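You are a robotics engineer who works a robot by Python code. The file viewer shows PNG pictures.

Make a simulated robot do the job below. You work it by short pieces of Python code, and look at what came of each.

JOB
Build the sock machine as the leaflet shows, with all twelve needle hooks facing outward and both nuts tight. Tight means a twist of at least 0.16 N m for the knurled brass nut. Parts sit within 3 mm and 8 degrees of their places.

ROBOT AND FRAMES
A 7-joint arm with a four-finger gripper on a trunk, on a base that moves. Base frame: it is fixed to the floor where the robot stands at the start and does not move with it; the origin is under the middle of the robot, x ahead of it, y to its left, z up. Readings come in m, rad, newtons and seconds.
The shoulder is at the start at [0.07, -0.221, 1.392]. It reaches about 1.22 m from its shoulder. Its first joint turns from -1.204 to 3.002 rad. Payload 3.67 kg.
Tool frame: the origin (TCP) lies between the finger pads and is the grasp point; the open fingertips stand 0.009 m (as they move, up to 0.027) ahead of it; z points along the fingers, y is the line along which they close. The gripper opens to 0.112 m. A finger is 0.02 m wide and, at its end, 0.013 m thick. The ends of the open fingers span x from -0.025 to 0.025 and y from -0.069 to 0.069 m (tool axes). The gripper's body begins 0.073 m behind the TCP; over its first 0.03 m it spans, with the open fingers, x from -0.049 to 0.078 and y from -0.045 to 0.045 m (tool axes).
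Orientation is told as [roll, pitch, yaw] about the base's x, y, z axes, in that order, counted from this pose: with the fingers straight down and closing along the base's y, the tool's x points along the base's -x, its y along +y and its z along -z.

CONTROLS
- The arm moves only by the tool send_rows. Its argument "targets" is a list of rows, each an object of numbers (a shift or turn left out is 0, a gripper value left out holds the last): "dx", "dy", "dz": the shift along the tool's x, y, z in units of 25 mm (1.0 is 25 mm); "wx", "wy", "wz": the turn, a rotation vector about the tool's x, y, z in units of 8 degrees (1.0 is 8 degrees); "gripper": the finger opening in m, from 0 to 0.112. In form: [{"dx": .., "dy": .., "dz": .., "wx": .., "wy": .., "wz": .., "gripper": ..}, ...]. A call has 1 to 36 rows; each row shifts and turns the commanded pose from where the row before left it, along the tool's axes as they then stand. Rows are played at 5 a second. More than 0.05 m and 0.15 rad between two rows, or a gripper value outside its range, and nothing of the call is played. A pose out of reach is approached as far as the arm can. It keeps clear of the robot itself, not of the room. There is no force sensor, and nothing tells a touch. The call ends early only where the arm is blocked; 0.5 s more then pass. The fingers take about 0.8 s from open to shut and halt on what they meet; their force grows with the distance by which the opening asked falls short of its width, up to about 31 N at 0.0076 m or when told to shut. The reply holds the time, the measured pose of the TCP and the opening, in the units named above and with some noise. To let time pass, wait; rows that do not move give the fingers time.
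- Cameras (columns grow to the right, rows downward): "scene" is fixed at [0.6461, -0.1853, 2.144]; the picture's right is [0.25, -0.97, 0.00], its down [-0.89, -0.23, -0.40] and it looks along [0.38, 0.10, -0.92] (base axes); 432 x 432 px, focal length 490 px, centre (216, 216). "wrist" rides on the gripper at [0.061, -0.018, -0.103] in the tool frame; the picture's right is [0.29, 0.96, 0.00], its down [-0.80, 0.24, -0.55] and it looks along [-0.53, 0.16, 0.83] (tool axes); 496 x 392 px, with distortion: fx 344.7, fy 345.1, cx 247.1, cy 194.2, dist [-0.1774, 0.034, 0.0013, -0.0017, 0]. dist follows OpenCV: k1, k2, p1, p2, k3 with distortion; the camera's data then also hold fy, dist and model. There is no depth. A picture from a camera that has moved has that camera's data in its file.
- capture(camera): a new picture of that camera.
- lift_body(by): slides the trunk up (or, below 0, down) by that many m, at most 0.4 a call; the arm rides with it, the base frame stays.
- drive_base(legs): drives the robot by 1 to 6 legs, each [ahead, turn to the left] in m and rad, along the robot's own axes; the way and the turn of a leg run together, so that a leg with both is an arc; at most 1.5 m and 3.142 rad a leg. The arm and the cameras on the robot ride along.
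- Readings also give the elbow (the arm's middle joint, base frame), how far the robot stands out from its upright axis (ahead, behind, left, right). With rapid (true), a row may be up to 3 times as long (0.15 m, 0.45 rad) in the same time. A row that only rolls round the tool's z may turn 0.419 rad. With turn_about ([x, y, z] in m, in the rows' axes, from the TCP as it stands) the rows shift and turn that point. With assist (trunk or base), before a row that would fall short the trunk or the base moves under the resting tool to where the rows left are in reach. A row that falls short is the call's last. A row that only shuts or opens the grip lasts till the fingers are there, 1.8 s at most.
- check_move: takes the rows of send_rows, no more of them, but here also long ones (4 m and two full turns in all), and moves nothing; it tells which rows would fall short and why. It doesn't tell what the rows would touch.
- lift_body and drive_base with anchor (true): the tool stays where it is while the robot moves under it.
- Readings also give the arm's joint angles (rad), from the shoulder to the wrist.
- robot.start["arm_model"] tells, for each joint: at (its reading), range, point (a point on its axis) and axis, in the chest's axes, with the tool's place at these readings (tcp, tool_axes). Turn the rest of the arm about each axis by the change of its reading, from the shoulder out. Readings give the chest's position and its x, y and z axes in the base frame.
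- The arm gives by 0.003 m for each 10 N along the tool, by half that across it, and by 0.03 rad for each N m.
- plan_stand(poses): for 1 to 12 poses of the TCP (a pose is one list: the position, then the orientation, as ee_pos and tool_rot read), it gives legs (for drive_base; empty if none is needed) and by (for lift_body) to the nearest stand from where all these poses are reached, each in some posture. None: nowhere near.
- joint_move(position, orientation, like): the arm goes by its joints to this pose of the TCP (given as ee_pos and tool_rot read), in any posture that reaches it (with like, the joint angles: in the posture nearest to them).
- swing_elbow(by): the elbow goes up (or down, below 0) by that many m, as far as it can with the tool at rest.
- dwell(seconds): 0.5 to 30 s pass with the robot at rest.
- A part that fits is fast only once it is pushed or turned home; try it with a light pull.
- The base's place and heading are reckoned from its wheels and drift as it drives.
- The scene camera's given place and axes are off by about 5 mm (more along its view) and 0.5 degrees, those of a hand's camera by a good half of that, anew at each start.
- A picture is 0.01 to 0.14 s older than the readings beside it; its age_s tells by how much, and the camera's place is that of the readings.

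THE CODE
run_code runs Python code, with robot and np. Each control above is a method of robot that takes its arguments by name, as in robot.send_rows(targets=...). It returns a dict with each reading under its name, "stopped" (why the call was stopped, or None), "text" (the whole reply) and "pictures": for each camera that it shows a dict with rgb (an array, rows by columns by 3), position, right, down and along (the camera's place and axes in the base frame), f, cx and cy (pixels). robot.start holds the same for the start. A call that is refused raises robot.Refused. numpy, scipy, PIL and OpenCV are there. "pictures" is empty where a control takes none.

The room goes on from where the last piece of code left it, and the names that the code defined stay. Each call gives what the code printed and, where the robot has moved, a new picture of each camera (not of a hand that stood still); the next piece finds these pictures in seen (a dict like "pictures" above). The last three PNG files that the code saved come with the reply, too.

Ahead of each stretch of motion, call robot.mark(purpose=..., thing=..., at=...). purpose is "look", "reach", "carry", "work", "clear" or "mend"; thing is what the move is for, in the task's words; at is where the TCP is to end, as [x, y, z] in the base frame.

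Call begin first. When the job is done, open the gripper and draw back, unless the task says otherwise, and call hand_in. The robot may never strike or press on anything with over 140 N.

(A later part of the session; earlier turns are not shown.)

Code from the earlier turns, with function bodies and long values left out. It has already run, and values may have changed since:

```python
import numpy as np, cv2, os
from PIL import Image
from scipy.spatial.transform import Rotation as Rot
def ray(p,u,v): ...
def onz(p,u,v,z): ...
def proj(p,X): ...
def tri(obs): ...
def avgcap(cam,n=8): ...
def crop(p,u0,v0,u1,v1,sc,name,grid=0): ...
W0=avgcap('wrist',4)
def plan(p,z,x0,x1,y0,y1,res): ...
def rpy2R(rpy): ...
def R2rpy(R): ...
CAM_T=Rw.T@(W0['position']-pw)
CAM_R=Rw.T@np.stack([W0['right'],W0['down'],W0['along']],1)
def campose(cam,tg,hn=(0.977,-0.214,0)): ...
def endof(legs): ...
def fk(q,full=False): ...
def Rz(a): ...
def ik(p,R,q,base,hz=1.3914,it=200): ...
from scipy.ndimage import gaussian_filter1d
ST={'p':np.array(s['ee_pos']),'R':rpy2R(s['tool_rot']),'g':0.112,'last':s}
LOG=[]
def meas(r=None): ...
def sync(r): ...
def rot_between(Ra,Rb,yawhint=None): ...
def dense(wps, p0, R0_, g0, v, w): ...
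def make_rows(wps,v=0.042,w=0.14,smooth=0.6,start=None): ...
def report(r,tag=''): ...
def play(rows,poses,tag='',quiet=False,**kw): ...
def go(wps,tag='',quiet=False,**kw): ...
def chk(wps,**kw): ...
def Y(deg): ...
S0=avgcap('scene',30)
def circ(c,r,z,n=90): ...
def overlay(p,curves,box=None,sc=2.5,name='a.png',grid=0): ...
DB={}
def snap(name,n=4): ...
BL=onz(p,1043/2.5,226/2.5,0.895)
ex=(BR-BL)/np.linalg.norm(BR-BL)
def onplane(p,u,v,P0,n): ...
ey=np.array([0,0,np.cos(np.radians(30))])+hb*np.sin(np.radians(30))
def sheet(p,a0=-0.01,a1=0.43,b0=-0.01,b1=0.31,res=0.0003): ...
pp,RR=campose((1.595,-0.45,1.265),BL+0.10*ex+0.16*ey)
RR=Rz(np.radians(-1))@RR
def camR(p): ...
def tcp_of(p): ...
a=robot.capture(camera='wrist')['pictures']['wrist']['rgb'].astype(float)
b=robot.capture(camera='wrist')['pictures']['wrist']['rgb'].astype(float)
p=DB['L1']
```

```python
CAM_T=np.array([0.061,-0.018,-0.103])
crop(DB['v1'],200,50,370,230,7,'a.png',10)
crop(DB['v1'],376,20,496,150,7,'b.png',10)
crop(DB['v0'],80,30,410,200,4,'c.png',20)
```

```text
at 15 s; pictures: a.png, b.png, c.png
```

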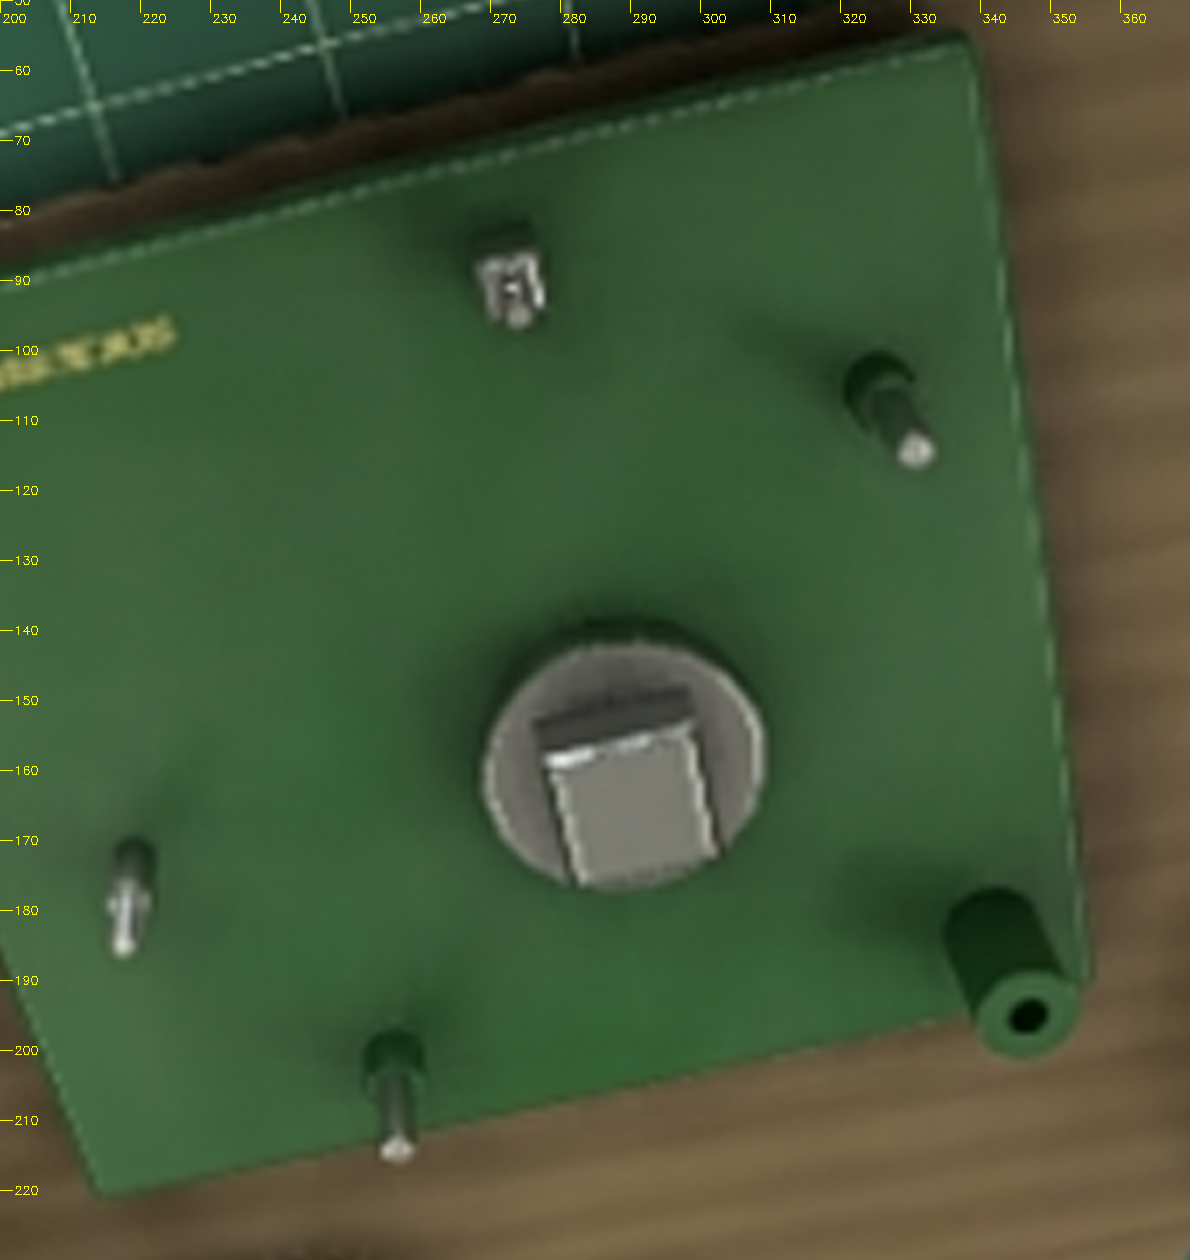

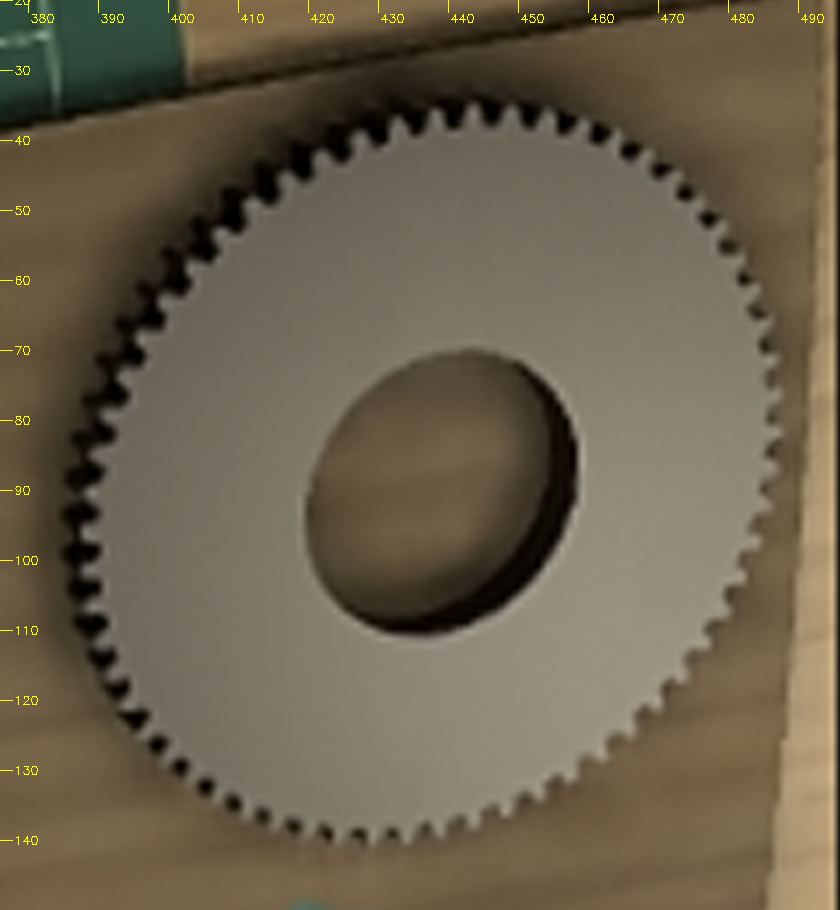

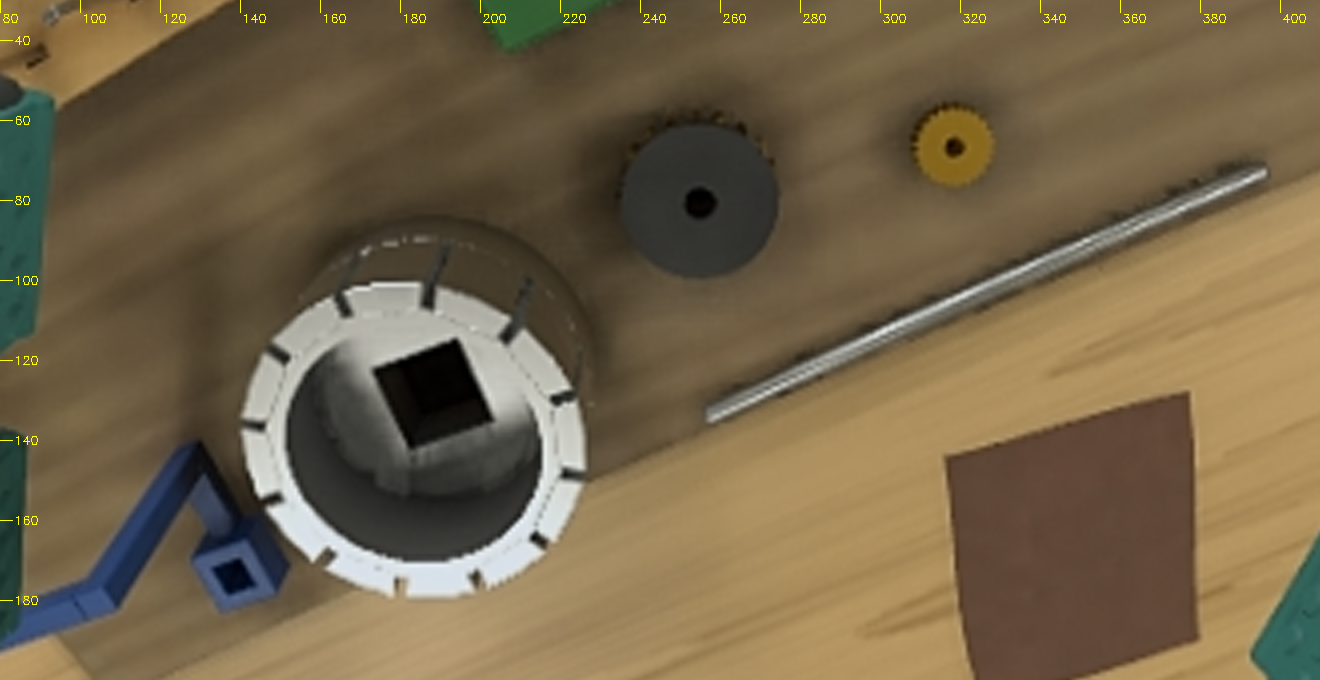

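```python
from scipy.optimize import least_squares
DB['S']=S0
OBS={}
def ob(pic,**kw):
    for k,v in kw.items(): OBS.setdefault(k,{})[pic]=v
ob('v1',cstud=(274.1,95.1),postA=(330.9,114.4),pstud=(217.6,184.9),postB=(256.9,214.1),sock=(346.9,195.1),boss=(290.5,165.6),plNL=(214.6,221),gear=(439.1,90.3),pinion=(245.2,249.6),nut1=(294.4,246),rodA=(240,275.6),rodB=(351.6,252.8),cyl=(185.6,288.8),blue=(142.4,288.4),yellow=(81.2,249.2),earR=(476,172.8),sp1=(282.4,284),sp2=(330,280))
ob('v0',pinion=(255.2,80.8),nut1=(318.8,66.8),rodA=(257,133.8),rodB=(396.5,73),cyl=(183.5,140),blue=(138.5,174.5),plNL=(206.5,43),sp1=(316.2,144.5),sp2=(377.2,128),earL=(429.5,26.5))
ob('S',pinion=(199.4,260.3),nut1=(226.3,279.4),rodA=(176.6,283.9),cyl=(156.6,244),blue=(115.9,246.4),yellow=(115.4,198.1),plNL=(198.3,233.3),cstud=(273,185.2),postA=(290.3,206.2),pstud=(222.7,204.8),postB=(228.2,230.7),sock=(276.7,249.3),boss=(259.3,219.2),gear=(344.3,239.2),rodB=(254.5,313.3),earL=(283,306),earR=(354.2,302.5),sp1=(193.7,316.7),sp2=(225.8,336.2))
CAL={'m':np.zeros(6),'d':{}}
def corr(p,m,d,scene=False):
    q={k:v for k,v in p.items()};Rc=camR(p);pos=np.array(p['position'],float)
    U,_,Vt=np.linalg.svd(Rc);Rc=U@Vt
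    if not scene:
        pos=pos+Rc@m[:3];Rc=Rc@Rot.from_rotvec(m[3:]).as_matrix()
    pos=pos+d[:3];Rc=Rot.from_rotvec(d[3:]).as_matrix()@Rc
    q['position']=pos;q['right'],q['down'],q['along']=Rc.T;return q
def C(name): return corr(DB[name],CAL['m'],CAL['d'].get(name,np.zeros(6)),name.startswith('S'))
PT={}
def BA(verbose=True,sig=0.5):
    names=[k for k in OBS if len(OBS[k])>=2];pics=sorted({c for k in names for c in OBS[k]})
    X0=[tri([(C(c),*uv) for c,uv in OBS[k].items()])[0] for k in names]
    x0=np.r_[CAL['m'],np.concatenate([CAL['d'].get(c,np.zeros(6)) for c in pics]),np.ravel(X0)]
    idx={c:[i for i,k in enumerate(names) if c in OBS[k]] for c in pics};UV={c:np.array([OBS[names[i]][c] for i in idx[c]]) for c in pics}
    def f(x,det=False):
        m=x[:6];X=x[6+6*len(pics):].reshape(-1,3);res=[m[:3]/0.003,m[3:]/0.005];D={}
        for j,c in enumerate(pics):
            d=x[6+6*j:12+6*j];sc=c.startswith('S')
            e=proj(corr(DB[c],m,d,sc),X[idx[c]])-UV[c];D[c]=e
            res+=[e.ravel()/sig,d[:3]/(0.015 if sc else 0.0007),d[3:]/(0.015 if sc else 0.002)]
        return D if det else np.concatenate(res)
    r=least_squares(f,x0,x_scale=1e-3,loss='soft_l1',f_scale=2.);x=r.x
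    CAL['m']=x[:6]
    for j,c in enumerate(pics): CAL['d'][c]=x[6+6*j:12+6*j]
    for k,X in zip(names,x[6+6*len(pics):].reshape(-1,3)): PT[k]=X
    cov=np.linalg.inv(r.jac.T@r.jac);sd=np.sqrt(np.diag(cov))
    if verbose:
        print('mount',x[:3]*1e3,np.degrees(x[3:6]),'sd',sd[:3]*1e3,np.degrees(sd[3:6]))
        for c,e in f(x,True).items(): print(c,'rms %.2f'%np.sqrt((e**2).mean()),'worst',names[idx[c][np.abs(e).max(1).argmax()]],round(np.abs(e).max(),2),(CAL['d'][c][:3]*1e3).round(1),np.degrees(CAL['d'][c][3:]).round(2))
    return names,sd[6+6*len(pics):].reshape(-1,3)
n,sd=BA()
for k,e in zip(n,sd): print(k,PT[k],(e*1e3).round(1))
```

```text
mount [-0.3571 -0.0822  0.4595] [-0.0763  0.0144 -0.0054] sd [2.9376 2.9085 2.9503] [0.2251 0.2593 0.2373]
S rms 0.11 worst sp2 0.34 [ 1.7 -6.2 11.3] [ 0.23 -0.23 -0.39]
v0 rms 0.17 worst blue 0.31 [ 0.  -0.  -0.2] [-0.02 -0.02  0.01]
v1 rms 0.12 worst rodA 0.4 [-0.   0.   0.1] [ 0.02  0.04 -0.  ]
cstud [ 1.286  -0.1921  0.9486] [3.5 3.6 4.7]
postA [ 1.2348 -0.2502  0.9482] [3.6 3.8 4.5]
pstud [ 1.1953 -0.0714  0.9477] [3.6 3.6 4.5]
postB [ 1.1252 -0.1031  0.9477] [3.7 3.7 4.4]
sock [ 1.1046 -0.2381  0.9474] [3.9 3.9 4.3]
boss [ 1.1803 -0.1766  0.941 ] [3.7 3.7 4.4]
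plNL [ 1.1132 -0.0225  0.9104] [3.7 3.7 4.6]
gear [ 1.1935 -0.4132  0.9048] [4.  4.5 4.8]
pinion [ 1.0374 -0.0462  0.9149] [3.9 3.7 4.7]
nut1 [ 1.0052 -0.1271  0.9088] [4.  3.9 4.6]
rodA [ 0.9652 -0.0025  0.8989] [4.2 3.9 4.9]
rodB [ 0.9368 -0.2183  0.9007] [4.4 4.2 4.7]
cyl [1.0378 0.0658 0.9671] [3.8 3.7 4.5]
blue [1.0208 0.1821 0.9172] [4.  4.  5.1]
yellow [1.1559 0.2273 0.9208] [3.8 4.1 5.2]
earR [ 1.0258 -0.4621  0.9038] [4.5 4.8 4.8]
sp1 [ 0.8943 -0.0666  0.8863] [4.5 4.  5. ]
sp2 [ 0.8662 -0.1604  0.8869] [4.7 4.2 4.9]
earL [ 0.9727 -0.2852  0.9038] [4.3 4.4 5. ]
at 15 s; pictures: none, as the robot has not moved
```

```python
def on_vert(p,u,v,xy):
    o,d=ray(p,u,v);t=((np.array(xy[:2])-o[:2])@d[:2])/(d[:2]@d[:2]);X=o+t*d;return X[2],np.linalg.norm(X[:2]-xy[:2])
def samp(im,uv):
    uv=np.asarray(uv,np.float32);sh=uv.shape[:-1];u=uv.reshape(-1,2)
    from scipy.ndimage import map_coordinates
    if im.ndim==2: return map_coordinates(im.astype(float),[u[:,1],u[:,0]],order=1,mode='nearest').reshape(sh)
    return np.stack([map_coordinates(im[...,k].astype(float),[u[:,1],u[:,0]],order=1,mode='nearest') for k in range(3)],-1).reshape(*sh,3)
def rect(p,c,z,half,res=None,name=None,ang=0,N=700,ticks=0.01):
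    # top view: up=+x, left=+y (turned by ang)
    res=res or 2*half/N;a=(np.arange(N)-(N-1)/2)*res
    B,A=np.meshgrid(-a,-a);ca,sa=np.cos(ang),np.sin(ang)
    P=np.stack([c[0]+ca*A.ravel()-sa*B.ravel(),c[1]+sa*A.ravel()+ca*B.ravel(),np.full(A.size,z)],1)
    uv=proj(p,P).reshape(N,N,2).astype(np.float32);o=cv2.remap(p['rgb'],uv[...,0],uv[...,1],cv2.INTER_CUBIC)
    if ticks:
        for k in range(-int(half/ticks),int(half/ticks)+1):
            i=int(round((N-1)/2+k*ticks/res));L=14 if k==0 else 7
            for q in ((i,0,i,L),(0,i,L,i),(i,N-1,i,N-1-L),(N-1,i,N-1-L,i)): cv2.line(o,q[:2],q[2:],(255,255,0),1)
        cv2.drawMarker(o,(N//2,N//2),(255,0,0),cv2.MARKER_CROSS,10,1)
    if name: Image.fromarray(o).save(name)
    return o
def save(name,*ims):
    h=max(i.shape[0] for i in ims);Image.fromarray(np.hstack([np.pad(i,((0,h-i.shape[0]),(0,0),(0,0))) for i in ims])).save(name)
v1=C('v1');v0=C('v0')
print('hub top',on_vert(v1,289.1,159.7,PT['boss']))
zh=on_vert(v1,289.1,159.7,PT['boss'])[0]
for nm,uv in {'sock':(342.5,183.2),'postA':(325.7,105),'postB':(256.3,201.5),'pstud':(219,172.7)}.items(): print(nm,on_vert(v1,*uv,PT[nm]))
save('a.png',rect(v1,PT['boss'],zh,0.04,N=500),rect(v1,PT['gear'],PT['gear'][2],0.085,N=850))
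save('b.png',rect(v0,PT['cyl'],PT['cyl'][2],0.065,N=650),rect(C('S'),[1.0,-0.375],0.95,0.11,N=660))
for k in ('cstud','postA','pstud','postB','sock'):
    d=PT[k]-PT['boss'];print(k,np.linalg.norm(d[:2]),np.degrees(np.arctan2(d[1],d[0])))
print(np.linalg.norm(PT['earL']-PT['earR']),np.linalg.norm(PT['postA']-PT['postB']))
```

```text
hub top (np.float64(0.9235514357929672), np.float64(0.00011886750377528131))
sock (np.float64(0.9152346338234744), np.float64(0.0008784258001973491))
postA (np.float64(0.9130255898036189), np.float64(0.0003450029431665547))
postB (np.float64(0.9148342096296705), np.float64(0.00023592510776561582))
pstud (np.float64(0.9135306031741612), np.float64(0.00031371745793735517))
cstud 0.10686929687838204 -8.363057095342485
postA 0.0915559934637523 -53.49448787051621
pstud 0.10621649674241472 81.89853024940328
postB 0.09185261713961843 126.85858454970226
sock 0.09752193783118704 -140.8891557900747
0.18460032993236108 0.18340829829896813
at 15 s; pictures: a.png, b.png
```

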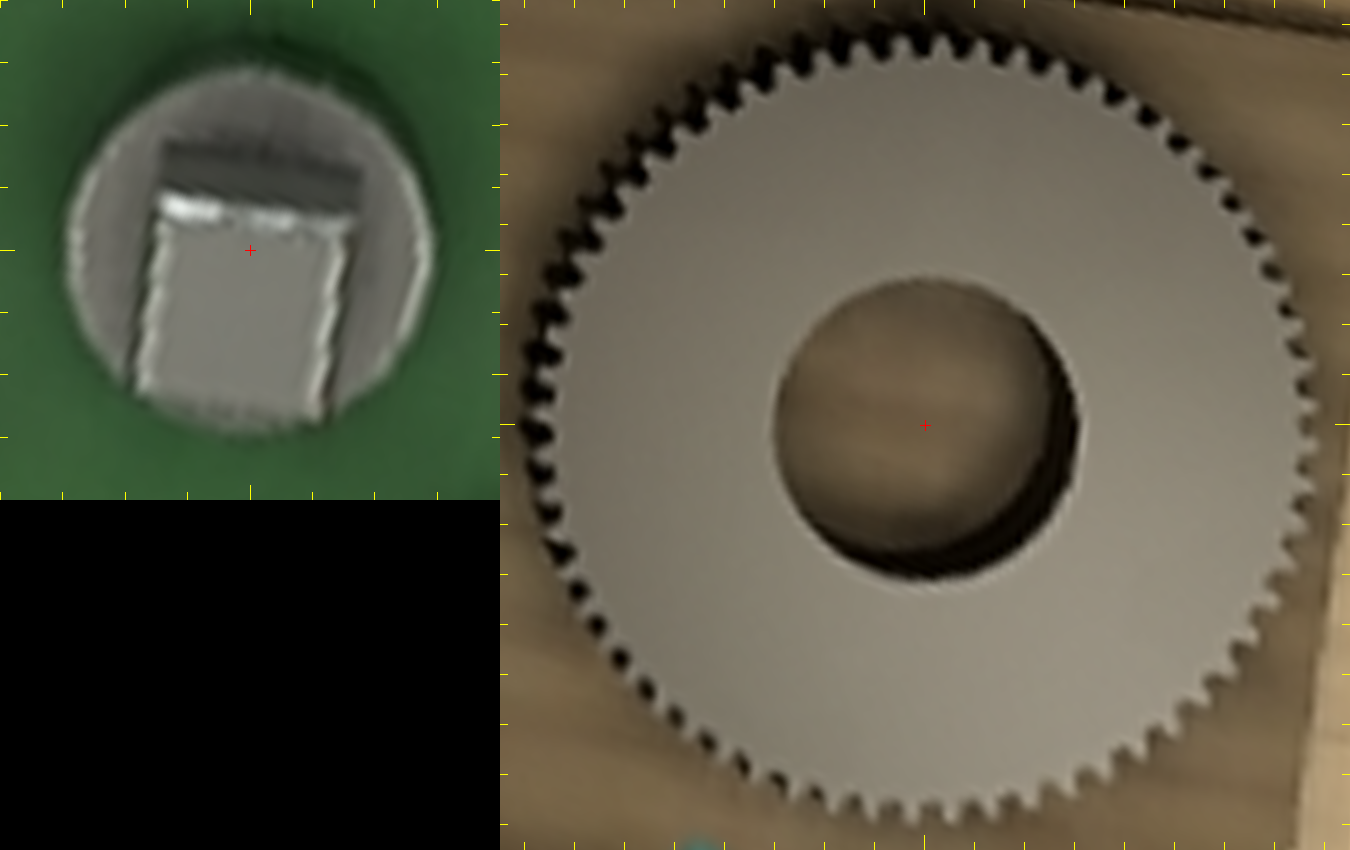

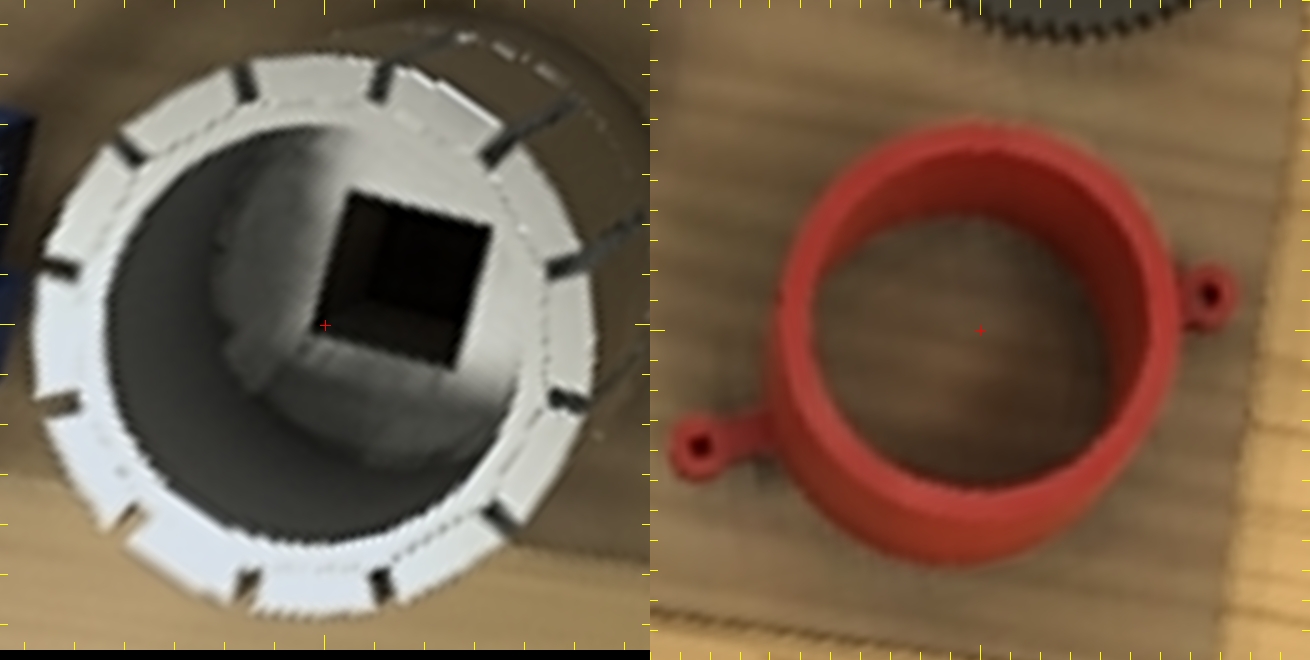

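```python
def toolcam(p=None,m=None):
    m=CAL['m'] if m is None else m
    q={k:W0[k] for k in ('f','fy','cx','cy','dist')}
    q['position']=CAM_T.copy();q['right'],q['down'],q['along']=CAM_R.T;q['rgb']=None if p is None else p['rgb']
    return corr(q,m,np.zeros(6))
# camera axes in the tool frame, averaged over readings
Rs=[DB[k]['meas'][1].T@camR(DB[k]) for k in ('v0','v1','L1','L2')]+[rpy2R([0,0,0]).T@camR(W0)]
print([np.degrees(rot_between(Rs[-1],x)).round(2) for x in Rs])
print([((DB[k]['meas'][1].T@(DB[k]['position']-DB[k]['meas'][0]))*1e3).round(1) for k in ('v0','v1','L1','L2')])
tips=[np.array([x,y,0.009]) for y in (-0.056,0.056) for x in (0.025,0.005,-0.005,-0.025)]
tc=toolcam(DB['L2'],np.zeros(6));print(proj(tc,tips))
save('a.png',overlay(tc,tips,(50,40,110,200),7,None,10),overlay(tc,tips,(345,135,445,270),8,None,10))
```

```text
[array([ 0.04,  0.02, -0.08]), array([-0.16,  0.04, -0.11]), array([ 0.04,  0.14, -0.08]), array([-0.02,  0.09, -0.13]), array([0., 0., 0.])]
[array([  60.4,  -19.8, -102.3]), array([  60.5,  -20. , -101.3]), array([  62.1,  -17.5, -103.9]), array([  61. ,  -18.7, -102.3])]
[[104.1938  64.1651]
 [ 98.7246 118.9986]
 [ 96.7436 143.5983]
 [ 93.9102 187.4687]
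 [407.5999 152.6197]
 [383.0236 194.8607]
 [371.5605 213.9638]
 [350.3818 248.359 ]]
at 15 s; pictures: a.png
```

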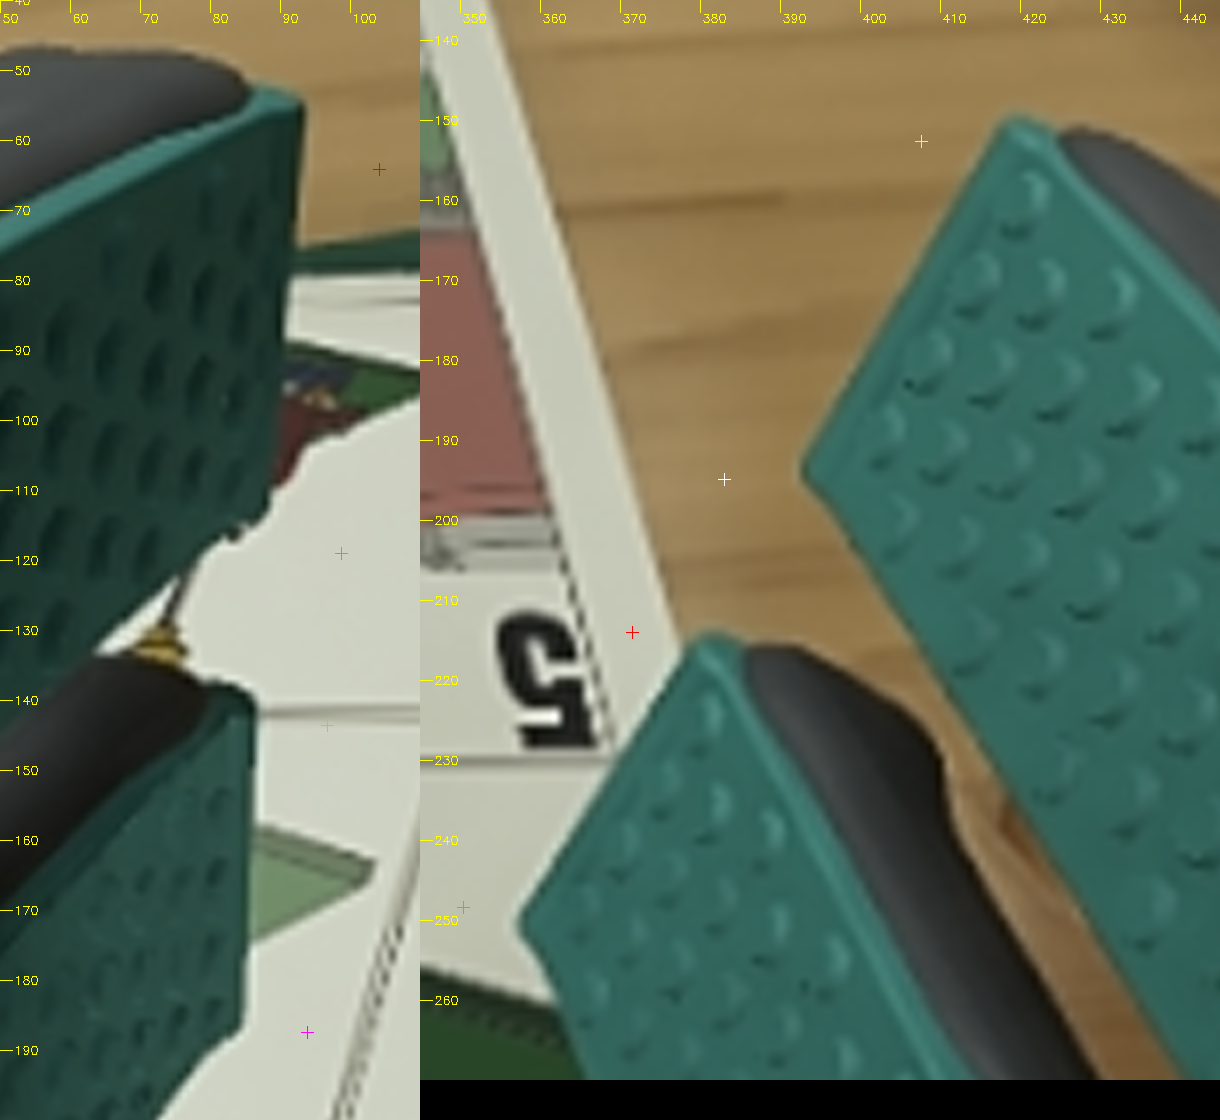

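```python
CAM_R=Rot.from_matrix(np.array(Rs)).mean().as_matrix();print(CAM_R)
TIPUV=np.array([(93.3,54),(88.6,113.5),(86.6,140.5),(84.8,186.5),(418.5,149.5),(392.3,194),(380.5,214),(357,251)])
def tipfit(fixY=None):
    def f(x):
        m=x[:6];Yh,xo,xi=x[6:9]
        P=[[a,b,0.009] for b in (-Yh,Yh) for a in (xo,xi,-xi,-xo)]
        return np.r_[(proj(toolcam(None,m),P)-TIPUV).ravel()/0.5,m[3:]/0.005,m[:3]/0.01,(Yh-0.056)/(fixY or 0.001),(xo-0.025)/0.0005,(xi-0.005)/0.0005]
    r=least_squares(f,np.r_[np.zeros(6),0.056,0.025,0.005],x_scale=1e-3);x=r.x
    print('cam in tool',toolcam(None,x[:6])['position'],np.degrees(x[3:6]),x[6:],'res',(r.fun[:16]*.5).round(1));return x
tipfit();tipfit(1e-5)
```

```text
[[ 0.2893 -0.797  -0.5303]
 [ 0.9572  0.2408  0.1604]
 [-0.0001 -0.554   0.8325]]
cam in tool [ 0.0564 -0.0169 -0.0963] [-0.0333 -0.0572  0.1934] [0.0562 0.025  0.005 ] res [ 0.2  0.3 -0.2 -0.   0.1 -0.5 -0.2  0.3  0.3 -0.3  0.   0.1 -0.5  0.4  0.2 -0.3]
cam in tool [ 0.0562 -0.0168 -0.0959] [-0.0363 -0.0597  0.1927] [0.056  0.0249 0.005 ] res [ 0.2  0.3 -0.2 -0.   0.1 -0.5 -0.2  0.3  0.3 -0.3  0.   0.1 -0.6  0.5  0.2 -0.3]
at 15 s; pictures: none, as the robot has not moved
```

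```python
CAL['m']=tipfit()[:6]
robot.mark(purpose='reach',thing='big gear',at=[1.146,-0.407,0.915])
wps=[dict(p=[1.51,-0.40,1.25],R=Y(140)),dict(p=[1.32,-0.35,1.23],R=Y(115),g=0.10),dict(p=[1.20,-0.31,1.08],R=Y(83),g=0.09)]
chk(wps);r=go(wps);print(r['chest position'],r['chest axes'][2]);p=snap('g1',6)
crop(p,0,0,496,392,2.5,'a.png',50)
```

```text
cam in tool [ 0.0564 -0.0169 -0.0963] [-0.0333 -0.0572  0.1934] [0.0562 0.025  0.005 ] res [ 0.2  0.3 -0.2 -0.   0.1 -0.5 -0.2  0.3  0.3 -0.3  0.   0.1 -0.5  0.4  0.2 -0.3]
15 rows: every row is in reach
 t=19.0 pos [ 1.2002 -0.3073  1.0797] rpy° [-0.11 -0.11 83.14] gap 0.0903 err mm [ 0.2  2.7 -0.3] rot° [ 0.1  -0.13  0.14] q [ 2.48  0.53 -0.6   1.87  0.03 -0.44 -1.76]  
[0.4107, 0.0287, 1.3933] [0.0016, -0.0012, 1.0]
at 19 s; pictures: scene, wrist, a.png
```

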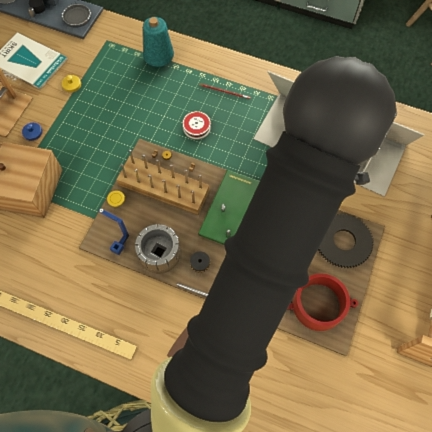

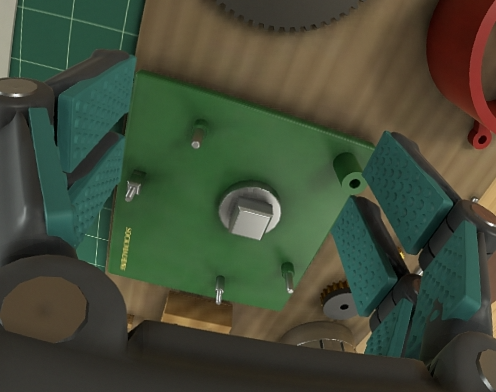

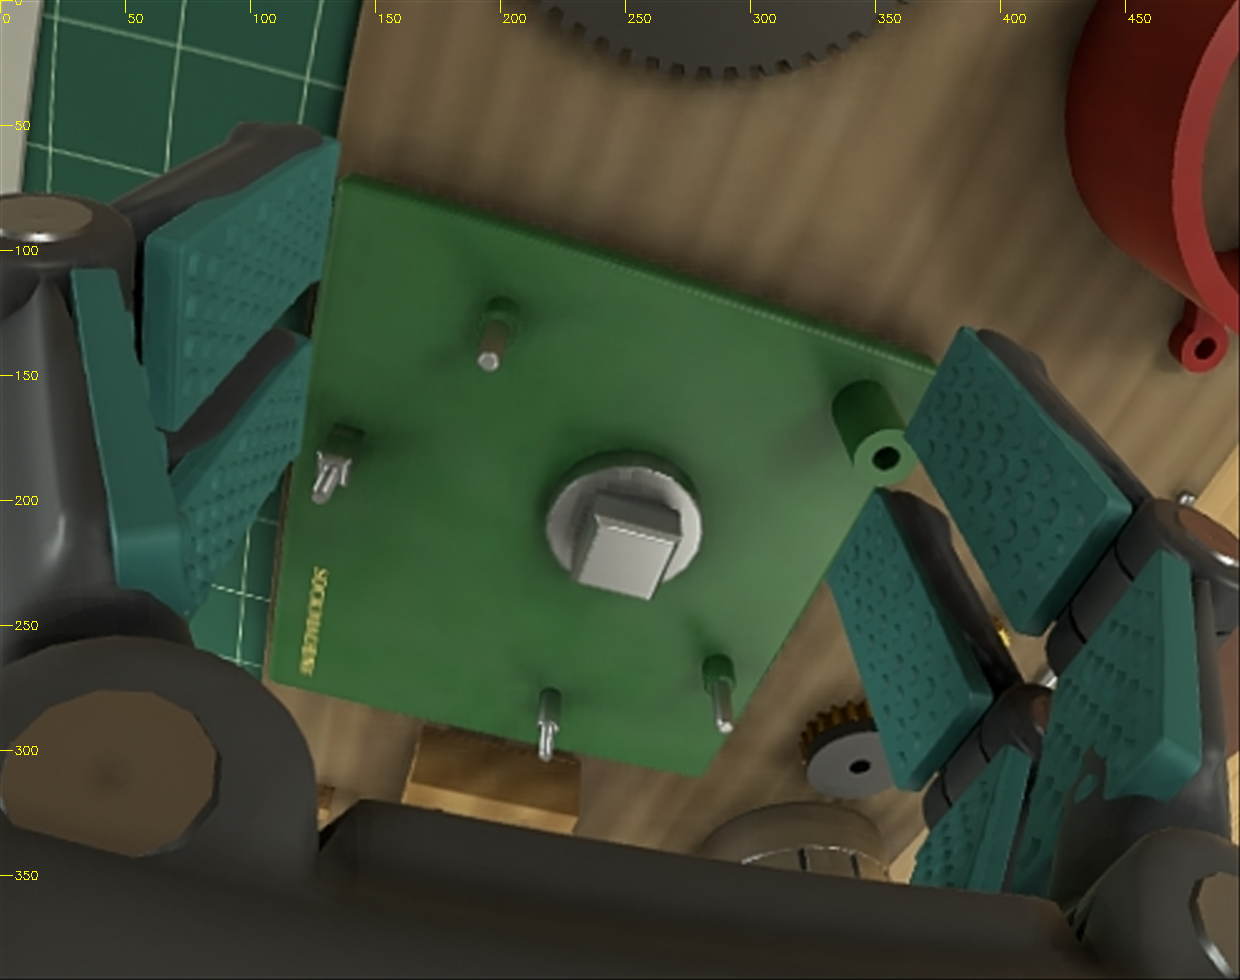

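```python
p=DB['g1']
save('a.png',crop(p,110,40,310,310,4.5,None,10),crop(p,320,120,400,250,6,None,10))
t,R=tcp_of(p);print((t-ST['p'])*1e3)
```

```text
[ 1.065   2.6426 -0.5655]
at 19 s; pictures: a.png
```

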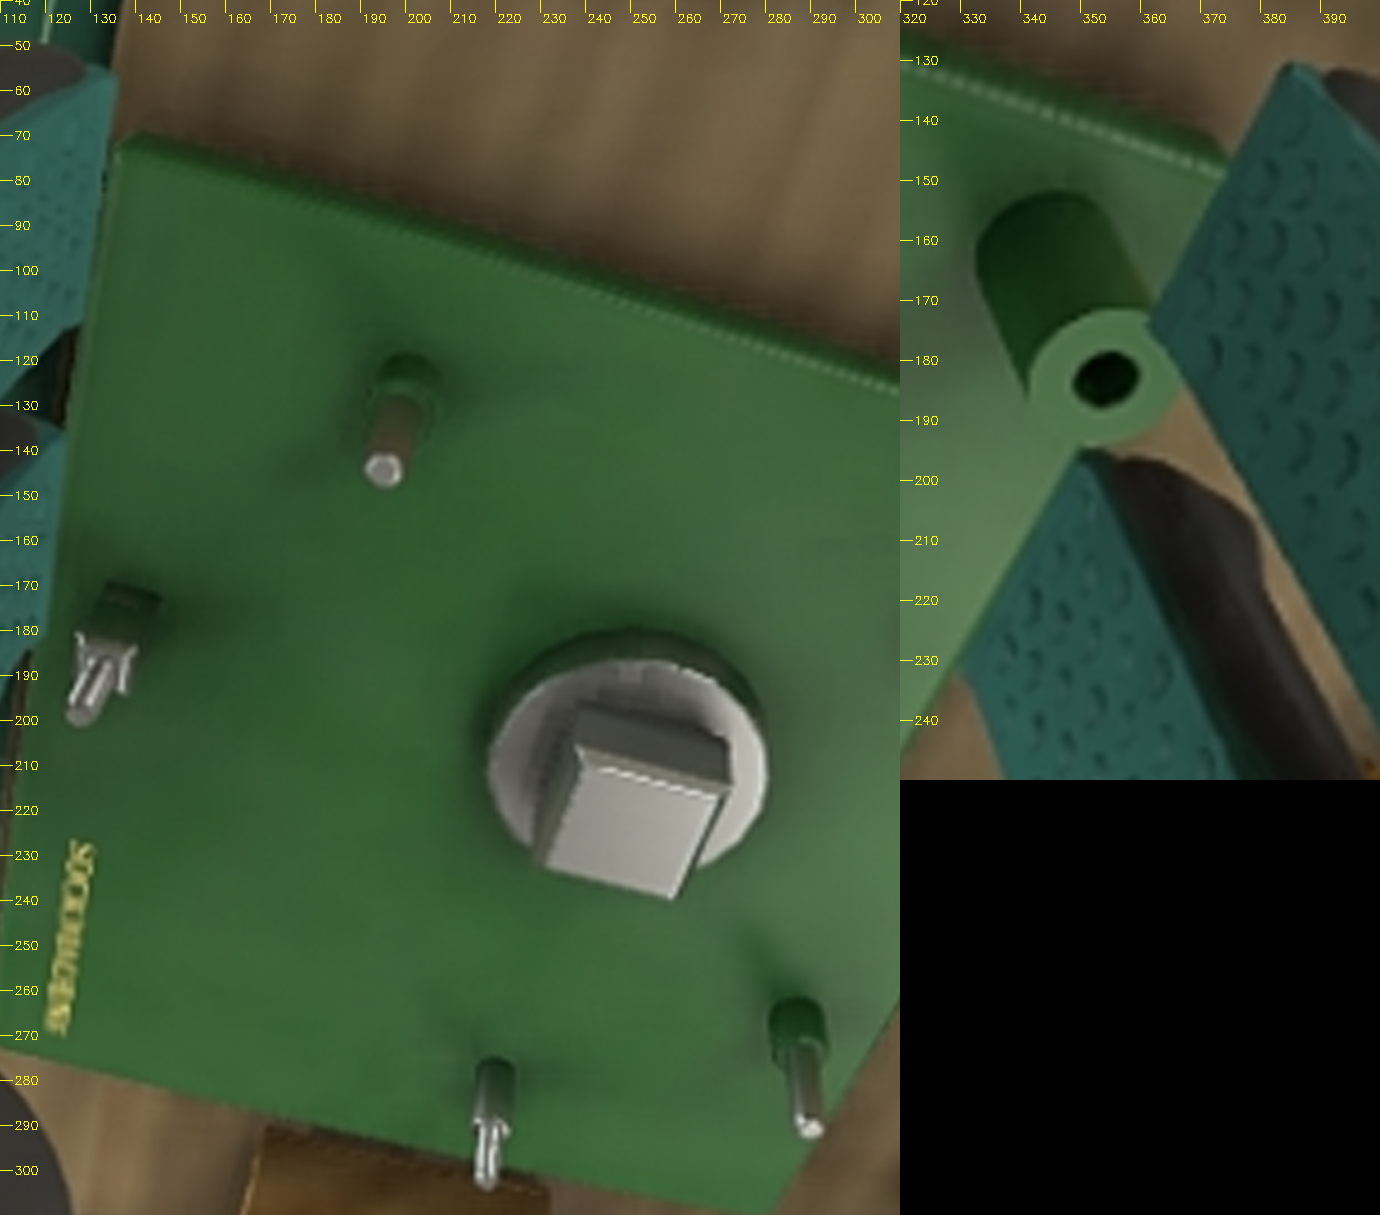

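```python
ob('g1',postA=(195.3,144.2),cstud=(128,198.4),pstud=(218.2,302.2),postB=(290.2,290.9),boss=(250.2,225.1),plFR=(136.2,75.1),sock=(354.3,183.2),pinion=(344,306.4),earL=(481.6,138.8),plNL=(280,310.4))
ob('v1',plFR=(338.5,57.5))
EARLY={'v0','v1'};CAL['slip']=np.zeros(3);CAL['tip']=np.array([0.0562,0.009]);CAL['e']={}
def slipd(c,sl):
    if c not in EARLY: return np.zeros(6)
    r_=DB[c]['position']-np.array([0.409,0.03,0]);return np.r_[sl[0]-sl[2]*r_[1],sl[1]+sl[2]*r_[0],0,0,0,sl[2]]
def BA(verbose=True,sig=0.5):
    names=[k for k in OBS if len(OBS[k])>=2];pics=sorted({c for k in names for c in OBS[k]})
    X0=[tri([(C(c),*uv) for c,uv in OBS[k].items()])[0] for k in names];H=11
    x0=np.r_[CAL['m'],CAL['slip'],CAL['tip'],np.concatenate([CAL['e'].get(c,CAL['d'].get(c,np.zeros(6))) for c in pics]),np.ravel(X0)]
    idx={c:[i for i,k in enumerate(names) if c in OBS[k]] for c in pics};UV={c:np.array([OBS[names[i]][c] for i in idx[c]]) for c in pics}
    def f(x,det=False):
        m=x[:6];sl=x[6:9];Yh,zt=x[9:11];X=x[H+6*len(pics):].reshape(-1,3);D={}
        P=[[a,b,zt] for b in (-Yh,Yh) for a in (0.025,0.005,-0.005,-0.025)]
        res=[m[:3]/np.array([0.004,0.004,0.008]),m[3:]/0.005,sl/np.array([.003,.003,.006]),[(Yh-0.0562)/0.0005,(zt-0.009)/0.0007],(proj(toolcam(None,m),P)-TIPUV).ravel()/0.5]
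        for j,c in enumerate(pics):
            d=x[H+6*j:H+6+6*j];sc=c.startswith('S')
            e=proj(corr(DB[c],m,d+slipd(c,sl),sc),X[idx[c]])-UV[c];D[c]=e
            res+=[e.ravel()/sig,d[:3]/(0.015 if sc else 0.0006),d[3:]/(0.015 if sc else 0.0015)]
        return D if det else np.concatenate(res)
    r=least_squares(f,x0,x_scale=1e-3,loss='soft_l1',f_scale=2.);x=r.x
    CAL['m']=x[:6];CAL['slip']=x[6:9];CAL['tip']=x[9:11]
    for j,c in enumerate(pics): CAL['e'][c]=x[H+6*j:H+6+6*j];CAL['d'][c]=CAL['e'][c]+slipd(c,x[6:9])
    for k,X in zip(names,x[H+6*len(pics):].reshape(-1,3)): PT[k]=X
    cov=np.linalg.inv(r.jac.T@r.jac);sd=np.sqrt(np.diag(cov))
    if verbose:
        print('cam in tool',toolcam()['position'],np.degrees(x[3:6]),'sd',sd[:3]*1e3,np.degrees(sd[3:6]),'slip',x[6:9],'tip',x[9:11])
        for c,e in f(x,True).items(): print(c,'rms %.2f'%np.sqrt((e**2).mean()),'worst',names[idx[c][np.abs(e).max(1).argmax()]],round(np.abs(e).max(),2),(CAL['e'][c][:3]*1e3).round(1),np.degrees(CAL['e'][c][3:]).round(2))
    return names,sd[H+6*len(pics):].reshape(-1,3)
n,sd=BA()
for k,e in zip(n,sd): print(k,PT[k],(e*1e3).round(1))
def tips_fit(uvs,ids):
    # ids index into 8 tips; returns half gap, tip z
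    def f(x):
        P=np.array([[a,b,x[1]] for b in (-x[0],x[0]) for a in (0.025,0.005,-0.005,-0.025)])[ids];return (proj(toolcam(),P)-uvs).ravel()
    r=least_squares(f,[0.04,0.015],x_scale=1e-3);return r.x,r.fun.round(1)
print(tips_fit([(135.8,57.3),(385,130.5),(361.5,174.2),(350,195.3),(330,230.3)],[0,4,5,6,7]))
print('hub top',on_vert(C('g1'),249.3,211.3,PT['boss']),'sock foot',on_vert(C('g1'),344.3,163,PT['sock']))
```

```text
cam in tool [ 0.0564 -0.017  -0.0964] [-0.0618 -0.0366  0.186 ] sd [0.4815 0.549  0.7356] [0.1758 0.1866 0.0732] slip [ 0.0001 -0.0004 -0.0005] tip [0.0563 0.009 ]
S rms 0.12 worst sp2 0.32 [-0.4 -3.2  5.5] [ 0.23 -0.16 -0.59]
g1 rms 0.09 worst plNL 0.21 [-0.   0.  -0.2] [-0.02  0.    0.  ]
v0 rms 0.17 worst rodA 0.31 [ 0.1 -0.  -0.1] [-0.01 -0.03  0.01]
v1 rms 0.15 worst boss 0.42 [-0.1  0.   0.3] [ 0.02  0.05 -0.  ]
cstud [ 1.282  -0.1913  0.9434] [1.  1.4 1.8]
postA [ 1.2304 -0.2492  0.9423] [0.9 1.2 1.9]
pstud [ 1.1916 -0.0703  0.9416] [1.1 1.6 1.8]
postB [ 1.1213 -0.1017  0.9423] [1.1 1.5 1.8]
sock [ 1.1004 -0.2365  0.9418] [1.1 1.2 1.9]
boss [ 1.1759 -0.1751  0.9359] [1.  1.4 1.9]
plNL [ 1.11   -0.0212  0.9052] [1.3 1.6 2. ]
gear [ 1.1885 -0.4118  0.8994] [1.4 1.5 2.7]
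pinion [ 1.0339 -0.0445  0.9092] [1.3 1.6 2. ]
nut1 [ 1.0015 -0.1253  0.9032] [1.5 1.5 2.4]
rodA [ 0.962  -0.0006  0.8932] [1.8 1.8 2.7]
rodB [ 0.9329 -0.2161  0.8952] [1.6 1.5 2.5]
cyl [1.0349 0.0673 0.9613] [1.6 1.9 2.4]
blue [1.0183 0.1836 0.9112] [2.  2.5 2.8]
yellow [1.1534 0.2284 0.9147] [2.  2.8 2.9]
earR [ 1.0207 -0.46    0.8986] [1.7 1.6 2.7]
sp1 [ 0.8909 -0.0644  0.8806] [1.9 1.8 2.7]
sp2 [ 0.8625 -0.158   0.8814] [1.9 1.7 2.7]
earL [ 0.9684 -0.2833  0.8977] [1.5 1.2 2.1]
plFR [ 1.2857 -0.2847  0.9071] [1.  1.1 2.2]
(array([0.0454, 0.0181]), array([ 0.1, -1.1, -0.4, -0.6, -0.3,  0.5,  0.3, -0.4,  0.2,  1.1]))
hub top (np.float64(0.9155893249796205), np.float64(0.0005393061464293652)) sock foot (np.float64(0.9076024314834938), np.float64(0.00018092737155270418))
at 19 s; pictures: none, as the robot has not moved
```

```python
def tipz(gap): return 0.027-0.057+np.sqrt(0.057**2-(gap/2-0.0147)**2)
def uv2(a): a=np.radians(a);return np.array([np.cos(a),np.sin(a),0])
ST['p']=ST['p']+np.array([0.0005,0.002,-0.0004])
pg=PT['gear']+0.048*uv2(173)
r=go([dict(p=[pg[0]+0.01,pg[1]+0.01,1.01],g=0.078),dict(p=[pg[0],pg[1],0.975])]);print(r['chest position'],r['chest axes'][2]);p=snap('g2',6)
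t,R=tcp_of(p);print((t-ST['p'])*1e3)
overlay(C('g2'),[circ(PT['gear'],0.0305,PT['gear'][2]),circ(PT['gear'],0.079,PT['gear'][2])],grid=50);
```

```text
t=21.8 pos [ 1.1401 -0.4079  0.9771] rpy° [ 0.06 -0.06 83.08] gap 0.0788 err mm [-0.7 -2.   2.1] rot° [0.06 0.05 0.08] q [ 2.44  0.77 -0.66  1.86 -0.06 -0.29 -1.85]  
[0.4088, 0.0303, 1.3928] [0.0007, -0.0007, 1.0]
[ 0.4316 -2.0829  0.4065]
at 22 s; pictures: scene, wrist, a.png
```

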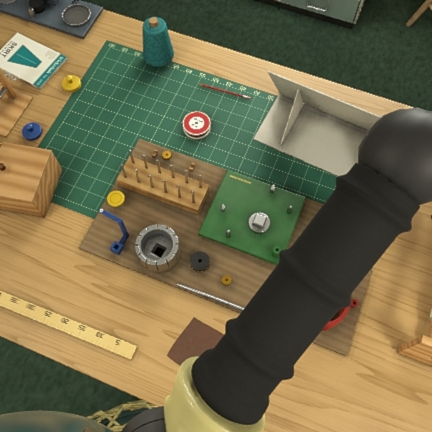

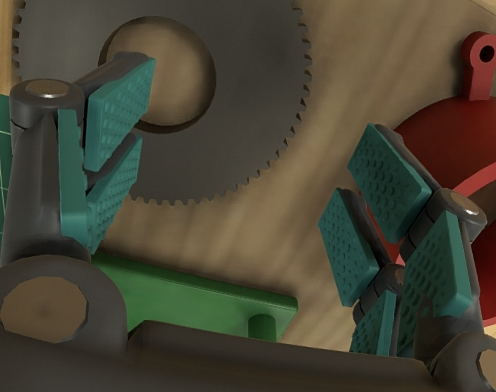

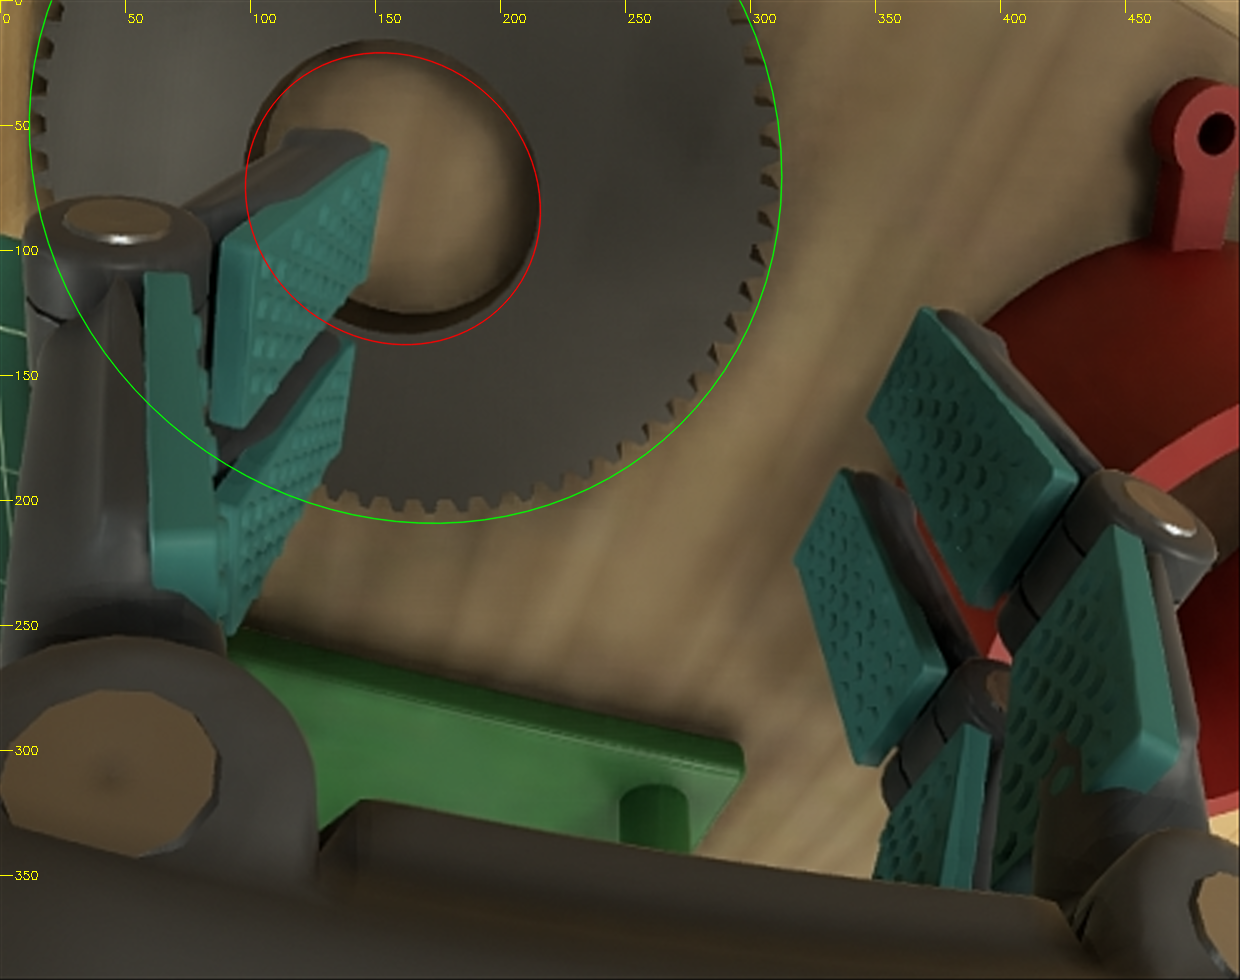

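```python
from scipy.ndimage import gaussian_filter, map_coordinates
ST['p']=ST['p']-np.array([0.0005,0.002,-0.0004])
def edges(p,X,T,rng=4,chan=None,pol=0,sm=0.6):
    # X points, T tangents (3D); returns measured uv, normals, strength
    uv=proj(p,X);t=proj(p,X+1e-4*T)-uv;t/=np.linalg.norm(t,axis=1)[:,None];n=np.c_[t[:,1],-t[:,0]]
    s_=np.arange(-rng-2,rng+2.01,0.25);im=p['rgb'].astype(float)
    if chan is not None: im=(im@np.array(chan,float))[...,None].repeat(3,2)
    pr=sum(samp(im,uv[:,None]+s_[None,:,None]*n[:,None]+k*t[:,None]) for k in (-1,0,1))/3
    g=gaussian_filter1d(pr,sm/0.25,axis=1,order=1)*4
    gm=np.linalg.norm(g,axis=2)/np.sqrt(3) if pol==0 else pol*g.mean(2)
    gm=gm[:,8:-8];ss=s_[8:-8];i=np.clip(gm.argmax(1),1,len(ss)-2);k=np.arange(len(i))
    a,b,c=gm[k,i-1],gm[k,i],gm[k,i+1];off=ss[i]+0.25*np.clip(0.5*(a-c)/(a-2*b+c-1e-9),-1,1)
    ok=(uv[:,0]>2)&(uv[:,0]<im.shape[1]-3)&(uv[:,1]>2)&(uv[:,1]<im.shape[0]-3)&(i>1)&(i<len(ss)-2)
    return uv+off[:,None]*n,n,np.where(ok,b,0)
def fitcirc(p,c,r,z,arcs=((0,360),),rng=(6,3,2),free='r',minq=2,**kw):
    a=np.radians(np.concatenate([np.arange(a0,a1,3.) for a0,a1 in arcs]));U=np.c_[np.cos(a),np.sin(a),0*a];T=np.c_[-np.sin(a),np.cos(a),0*a]
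    x=np.array([c[0],c[1],r if free!='z' else z])
    def mod(x): return np.array([x[0],x[1],x[2] if free=='z' else z])+(x[2] if free=='r' else r)*U
    for g in rng:
        m,n,q=edges(p,mod(x),T,g,**kw);ok=q>minq
        rr=least_squares(lambda x:np.r_[((proj(p,mod(x))-m)*n).sum(1)[ok],(x[2]-r)*(1e3 if free=='' else 0)],x,x_scale=1e-3,loss='cauchy',f_scale=0.3);x=rr.x
    return x,(int(ok.sum()),round(float(np.median(np.abs(rr.fun))),2))
for nm in ('g2','v1'):
    x,q=fitcirc(C(nm),PT['gear']+([0,-0.0025,0] if nm=='g2' else 0),0.0305,0.8994,arcs=((-170,-40),(80,190)) if nm=='g2' else ((0,360),),rng=(2,1.5));print(nm,x,q)
    ob(nm,gear=tuple(proj(C(nm),[x[0],x[1],0.8994])[0]))
ob('g2',earR=(486.6,53.4),plNR=(297,310));ob('g1',plNR=(376.5,149.5))
del OBS['plNR']
n,sd=BA()
for k in ('gear','earR','boss'): print(k,PT[k])
x,q=fitcirc(C('g2'),PT['gear'],0.0305,PT['gear'][2],arcs=((-170,-40),(80,190)),rng=(2,1.5));print(x,q)
x2,q=fitcirc(C('g2'),x,0.0305,0.888,arcs=((70,150),(-130,-60)),rng=(3,1.5),free='z');print(x2,q)
crop(DB['g2'],80,0,330,220,5,'a.png',10);
```

```text
g2 [ 1.1889 -0.4143  0.0305] (81, 0.08)
v1 [ 1.1876 -0.412   0.0303] (120, 0.05)
cam in tool [ 0.0563 -0.0171 -0.0965] [-0.0049  0.0423  0.1996] sd [0.444  0.5414 0.7344] [0.1705 0.1718 0.0715] slip [ 0.0002 -0.0011 -0.    ] tip [0.0563 0.009 ]
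S rms 0.13 worst sp2 0.35 [ 0.3 -2.   7.1] [ 0.11 -0.1  -0.57]
g1 rms 0.09 worst plNL 0.21 [ 0.2 -0.5 -0.3] [-0.07 -0.02  0.  ]
g2 rms 0.09 worst gear 0.15 [-0.2  0.5 -0. ] [0.03 0.01 0.01]
v0 rms 0.17 worst rodA 0.33 [ 0.1 -0.1 -0.1] [-0.01 -0.02  0.01]
v1 rms 0.17 worst gear 0.46 [-0.1  0.   0.4] [0.01 0.05 0.  ]
gear [ 1.1886 -0.4137  0.8992]
earR [ 1.0207 -0.4617  0.8985]
boss [ 1.176  -0.1761  0.9356]
[ 1.1886 -0.4137  0.0305] (81, 0.07)
[ 1.1888 -0.4131  0.886 ] (33, 0.07)
at 22 s; pictures: a.png
```

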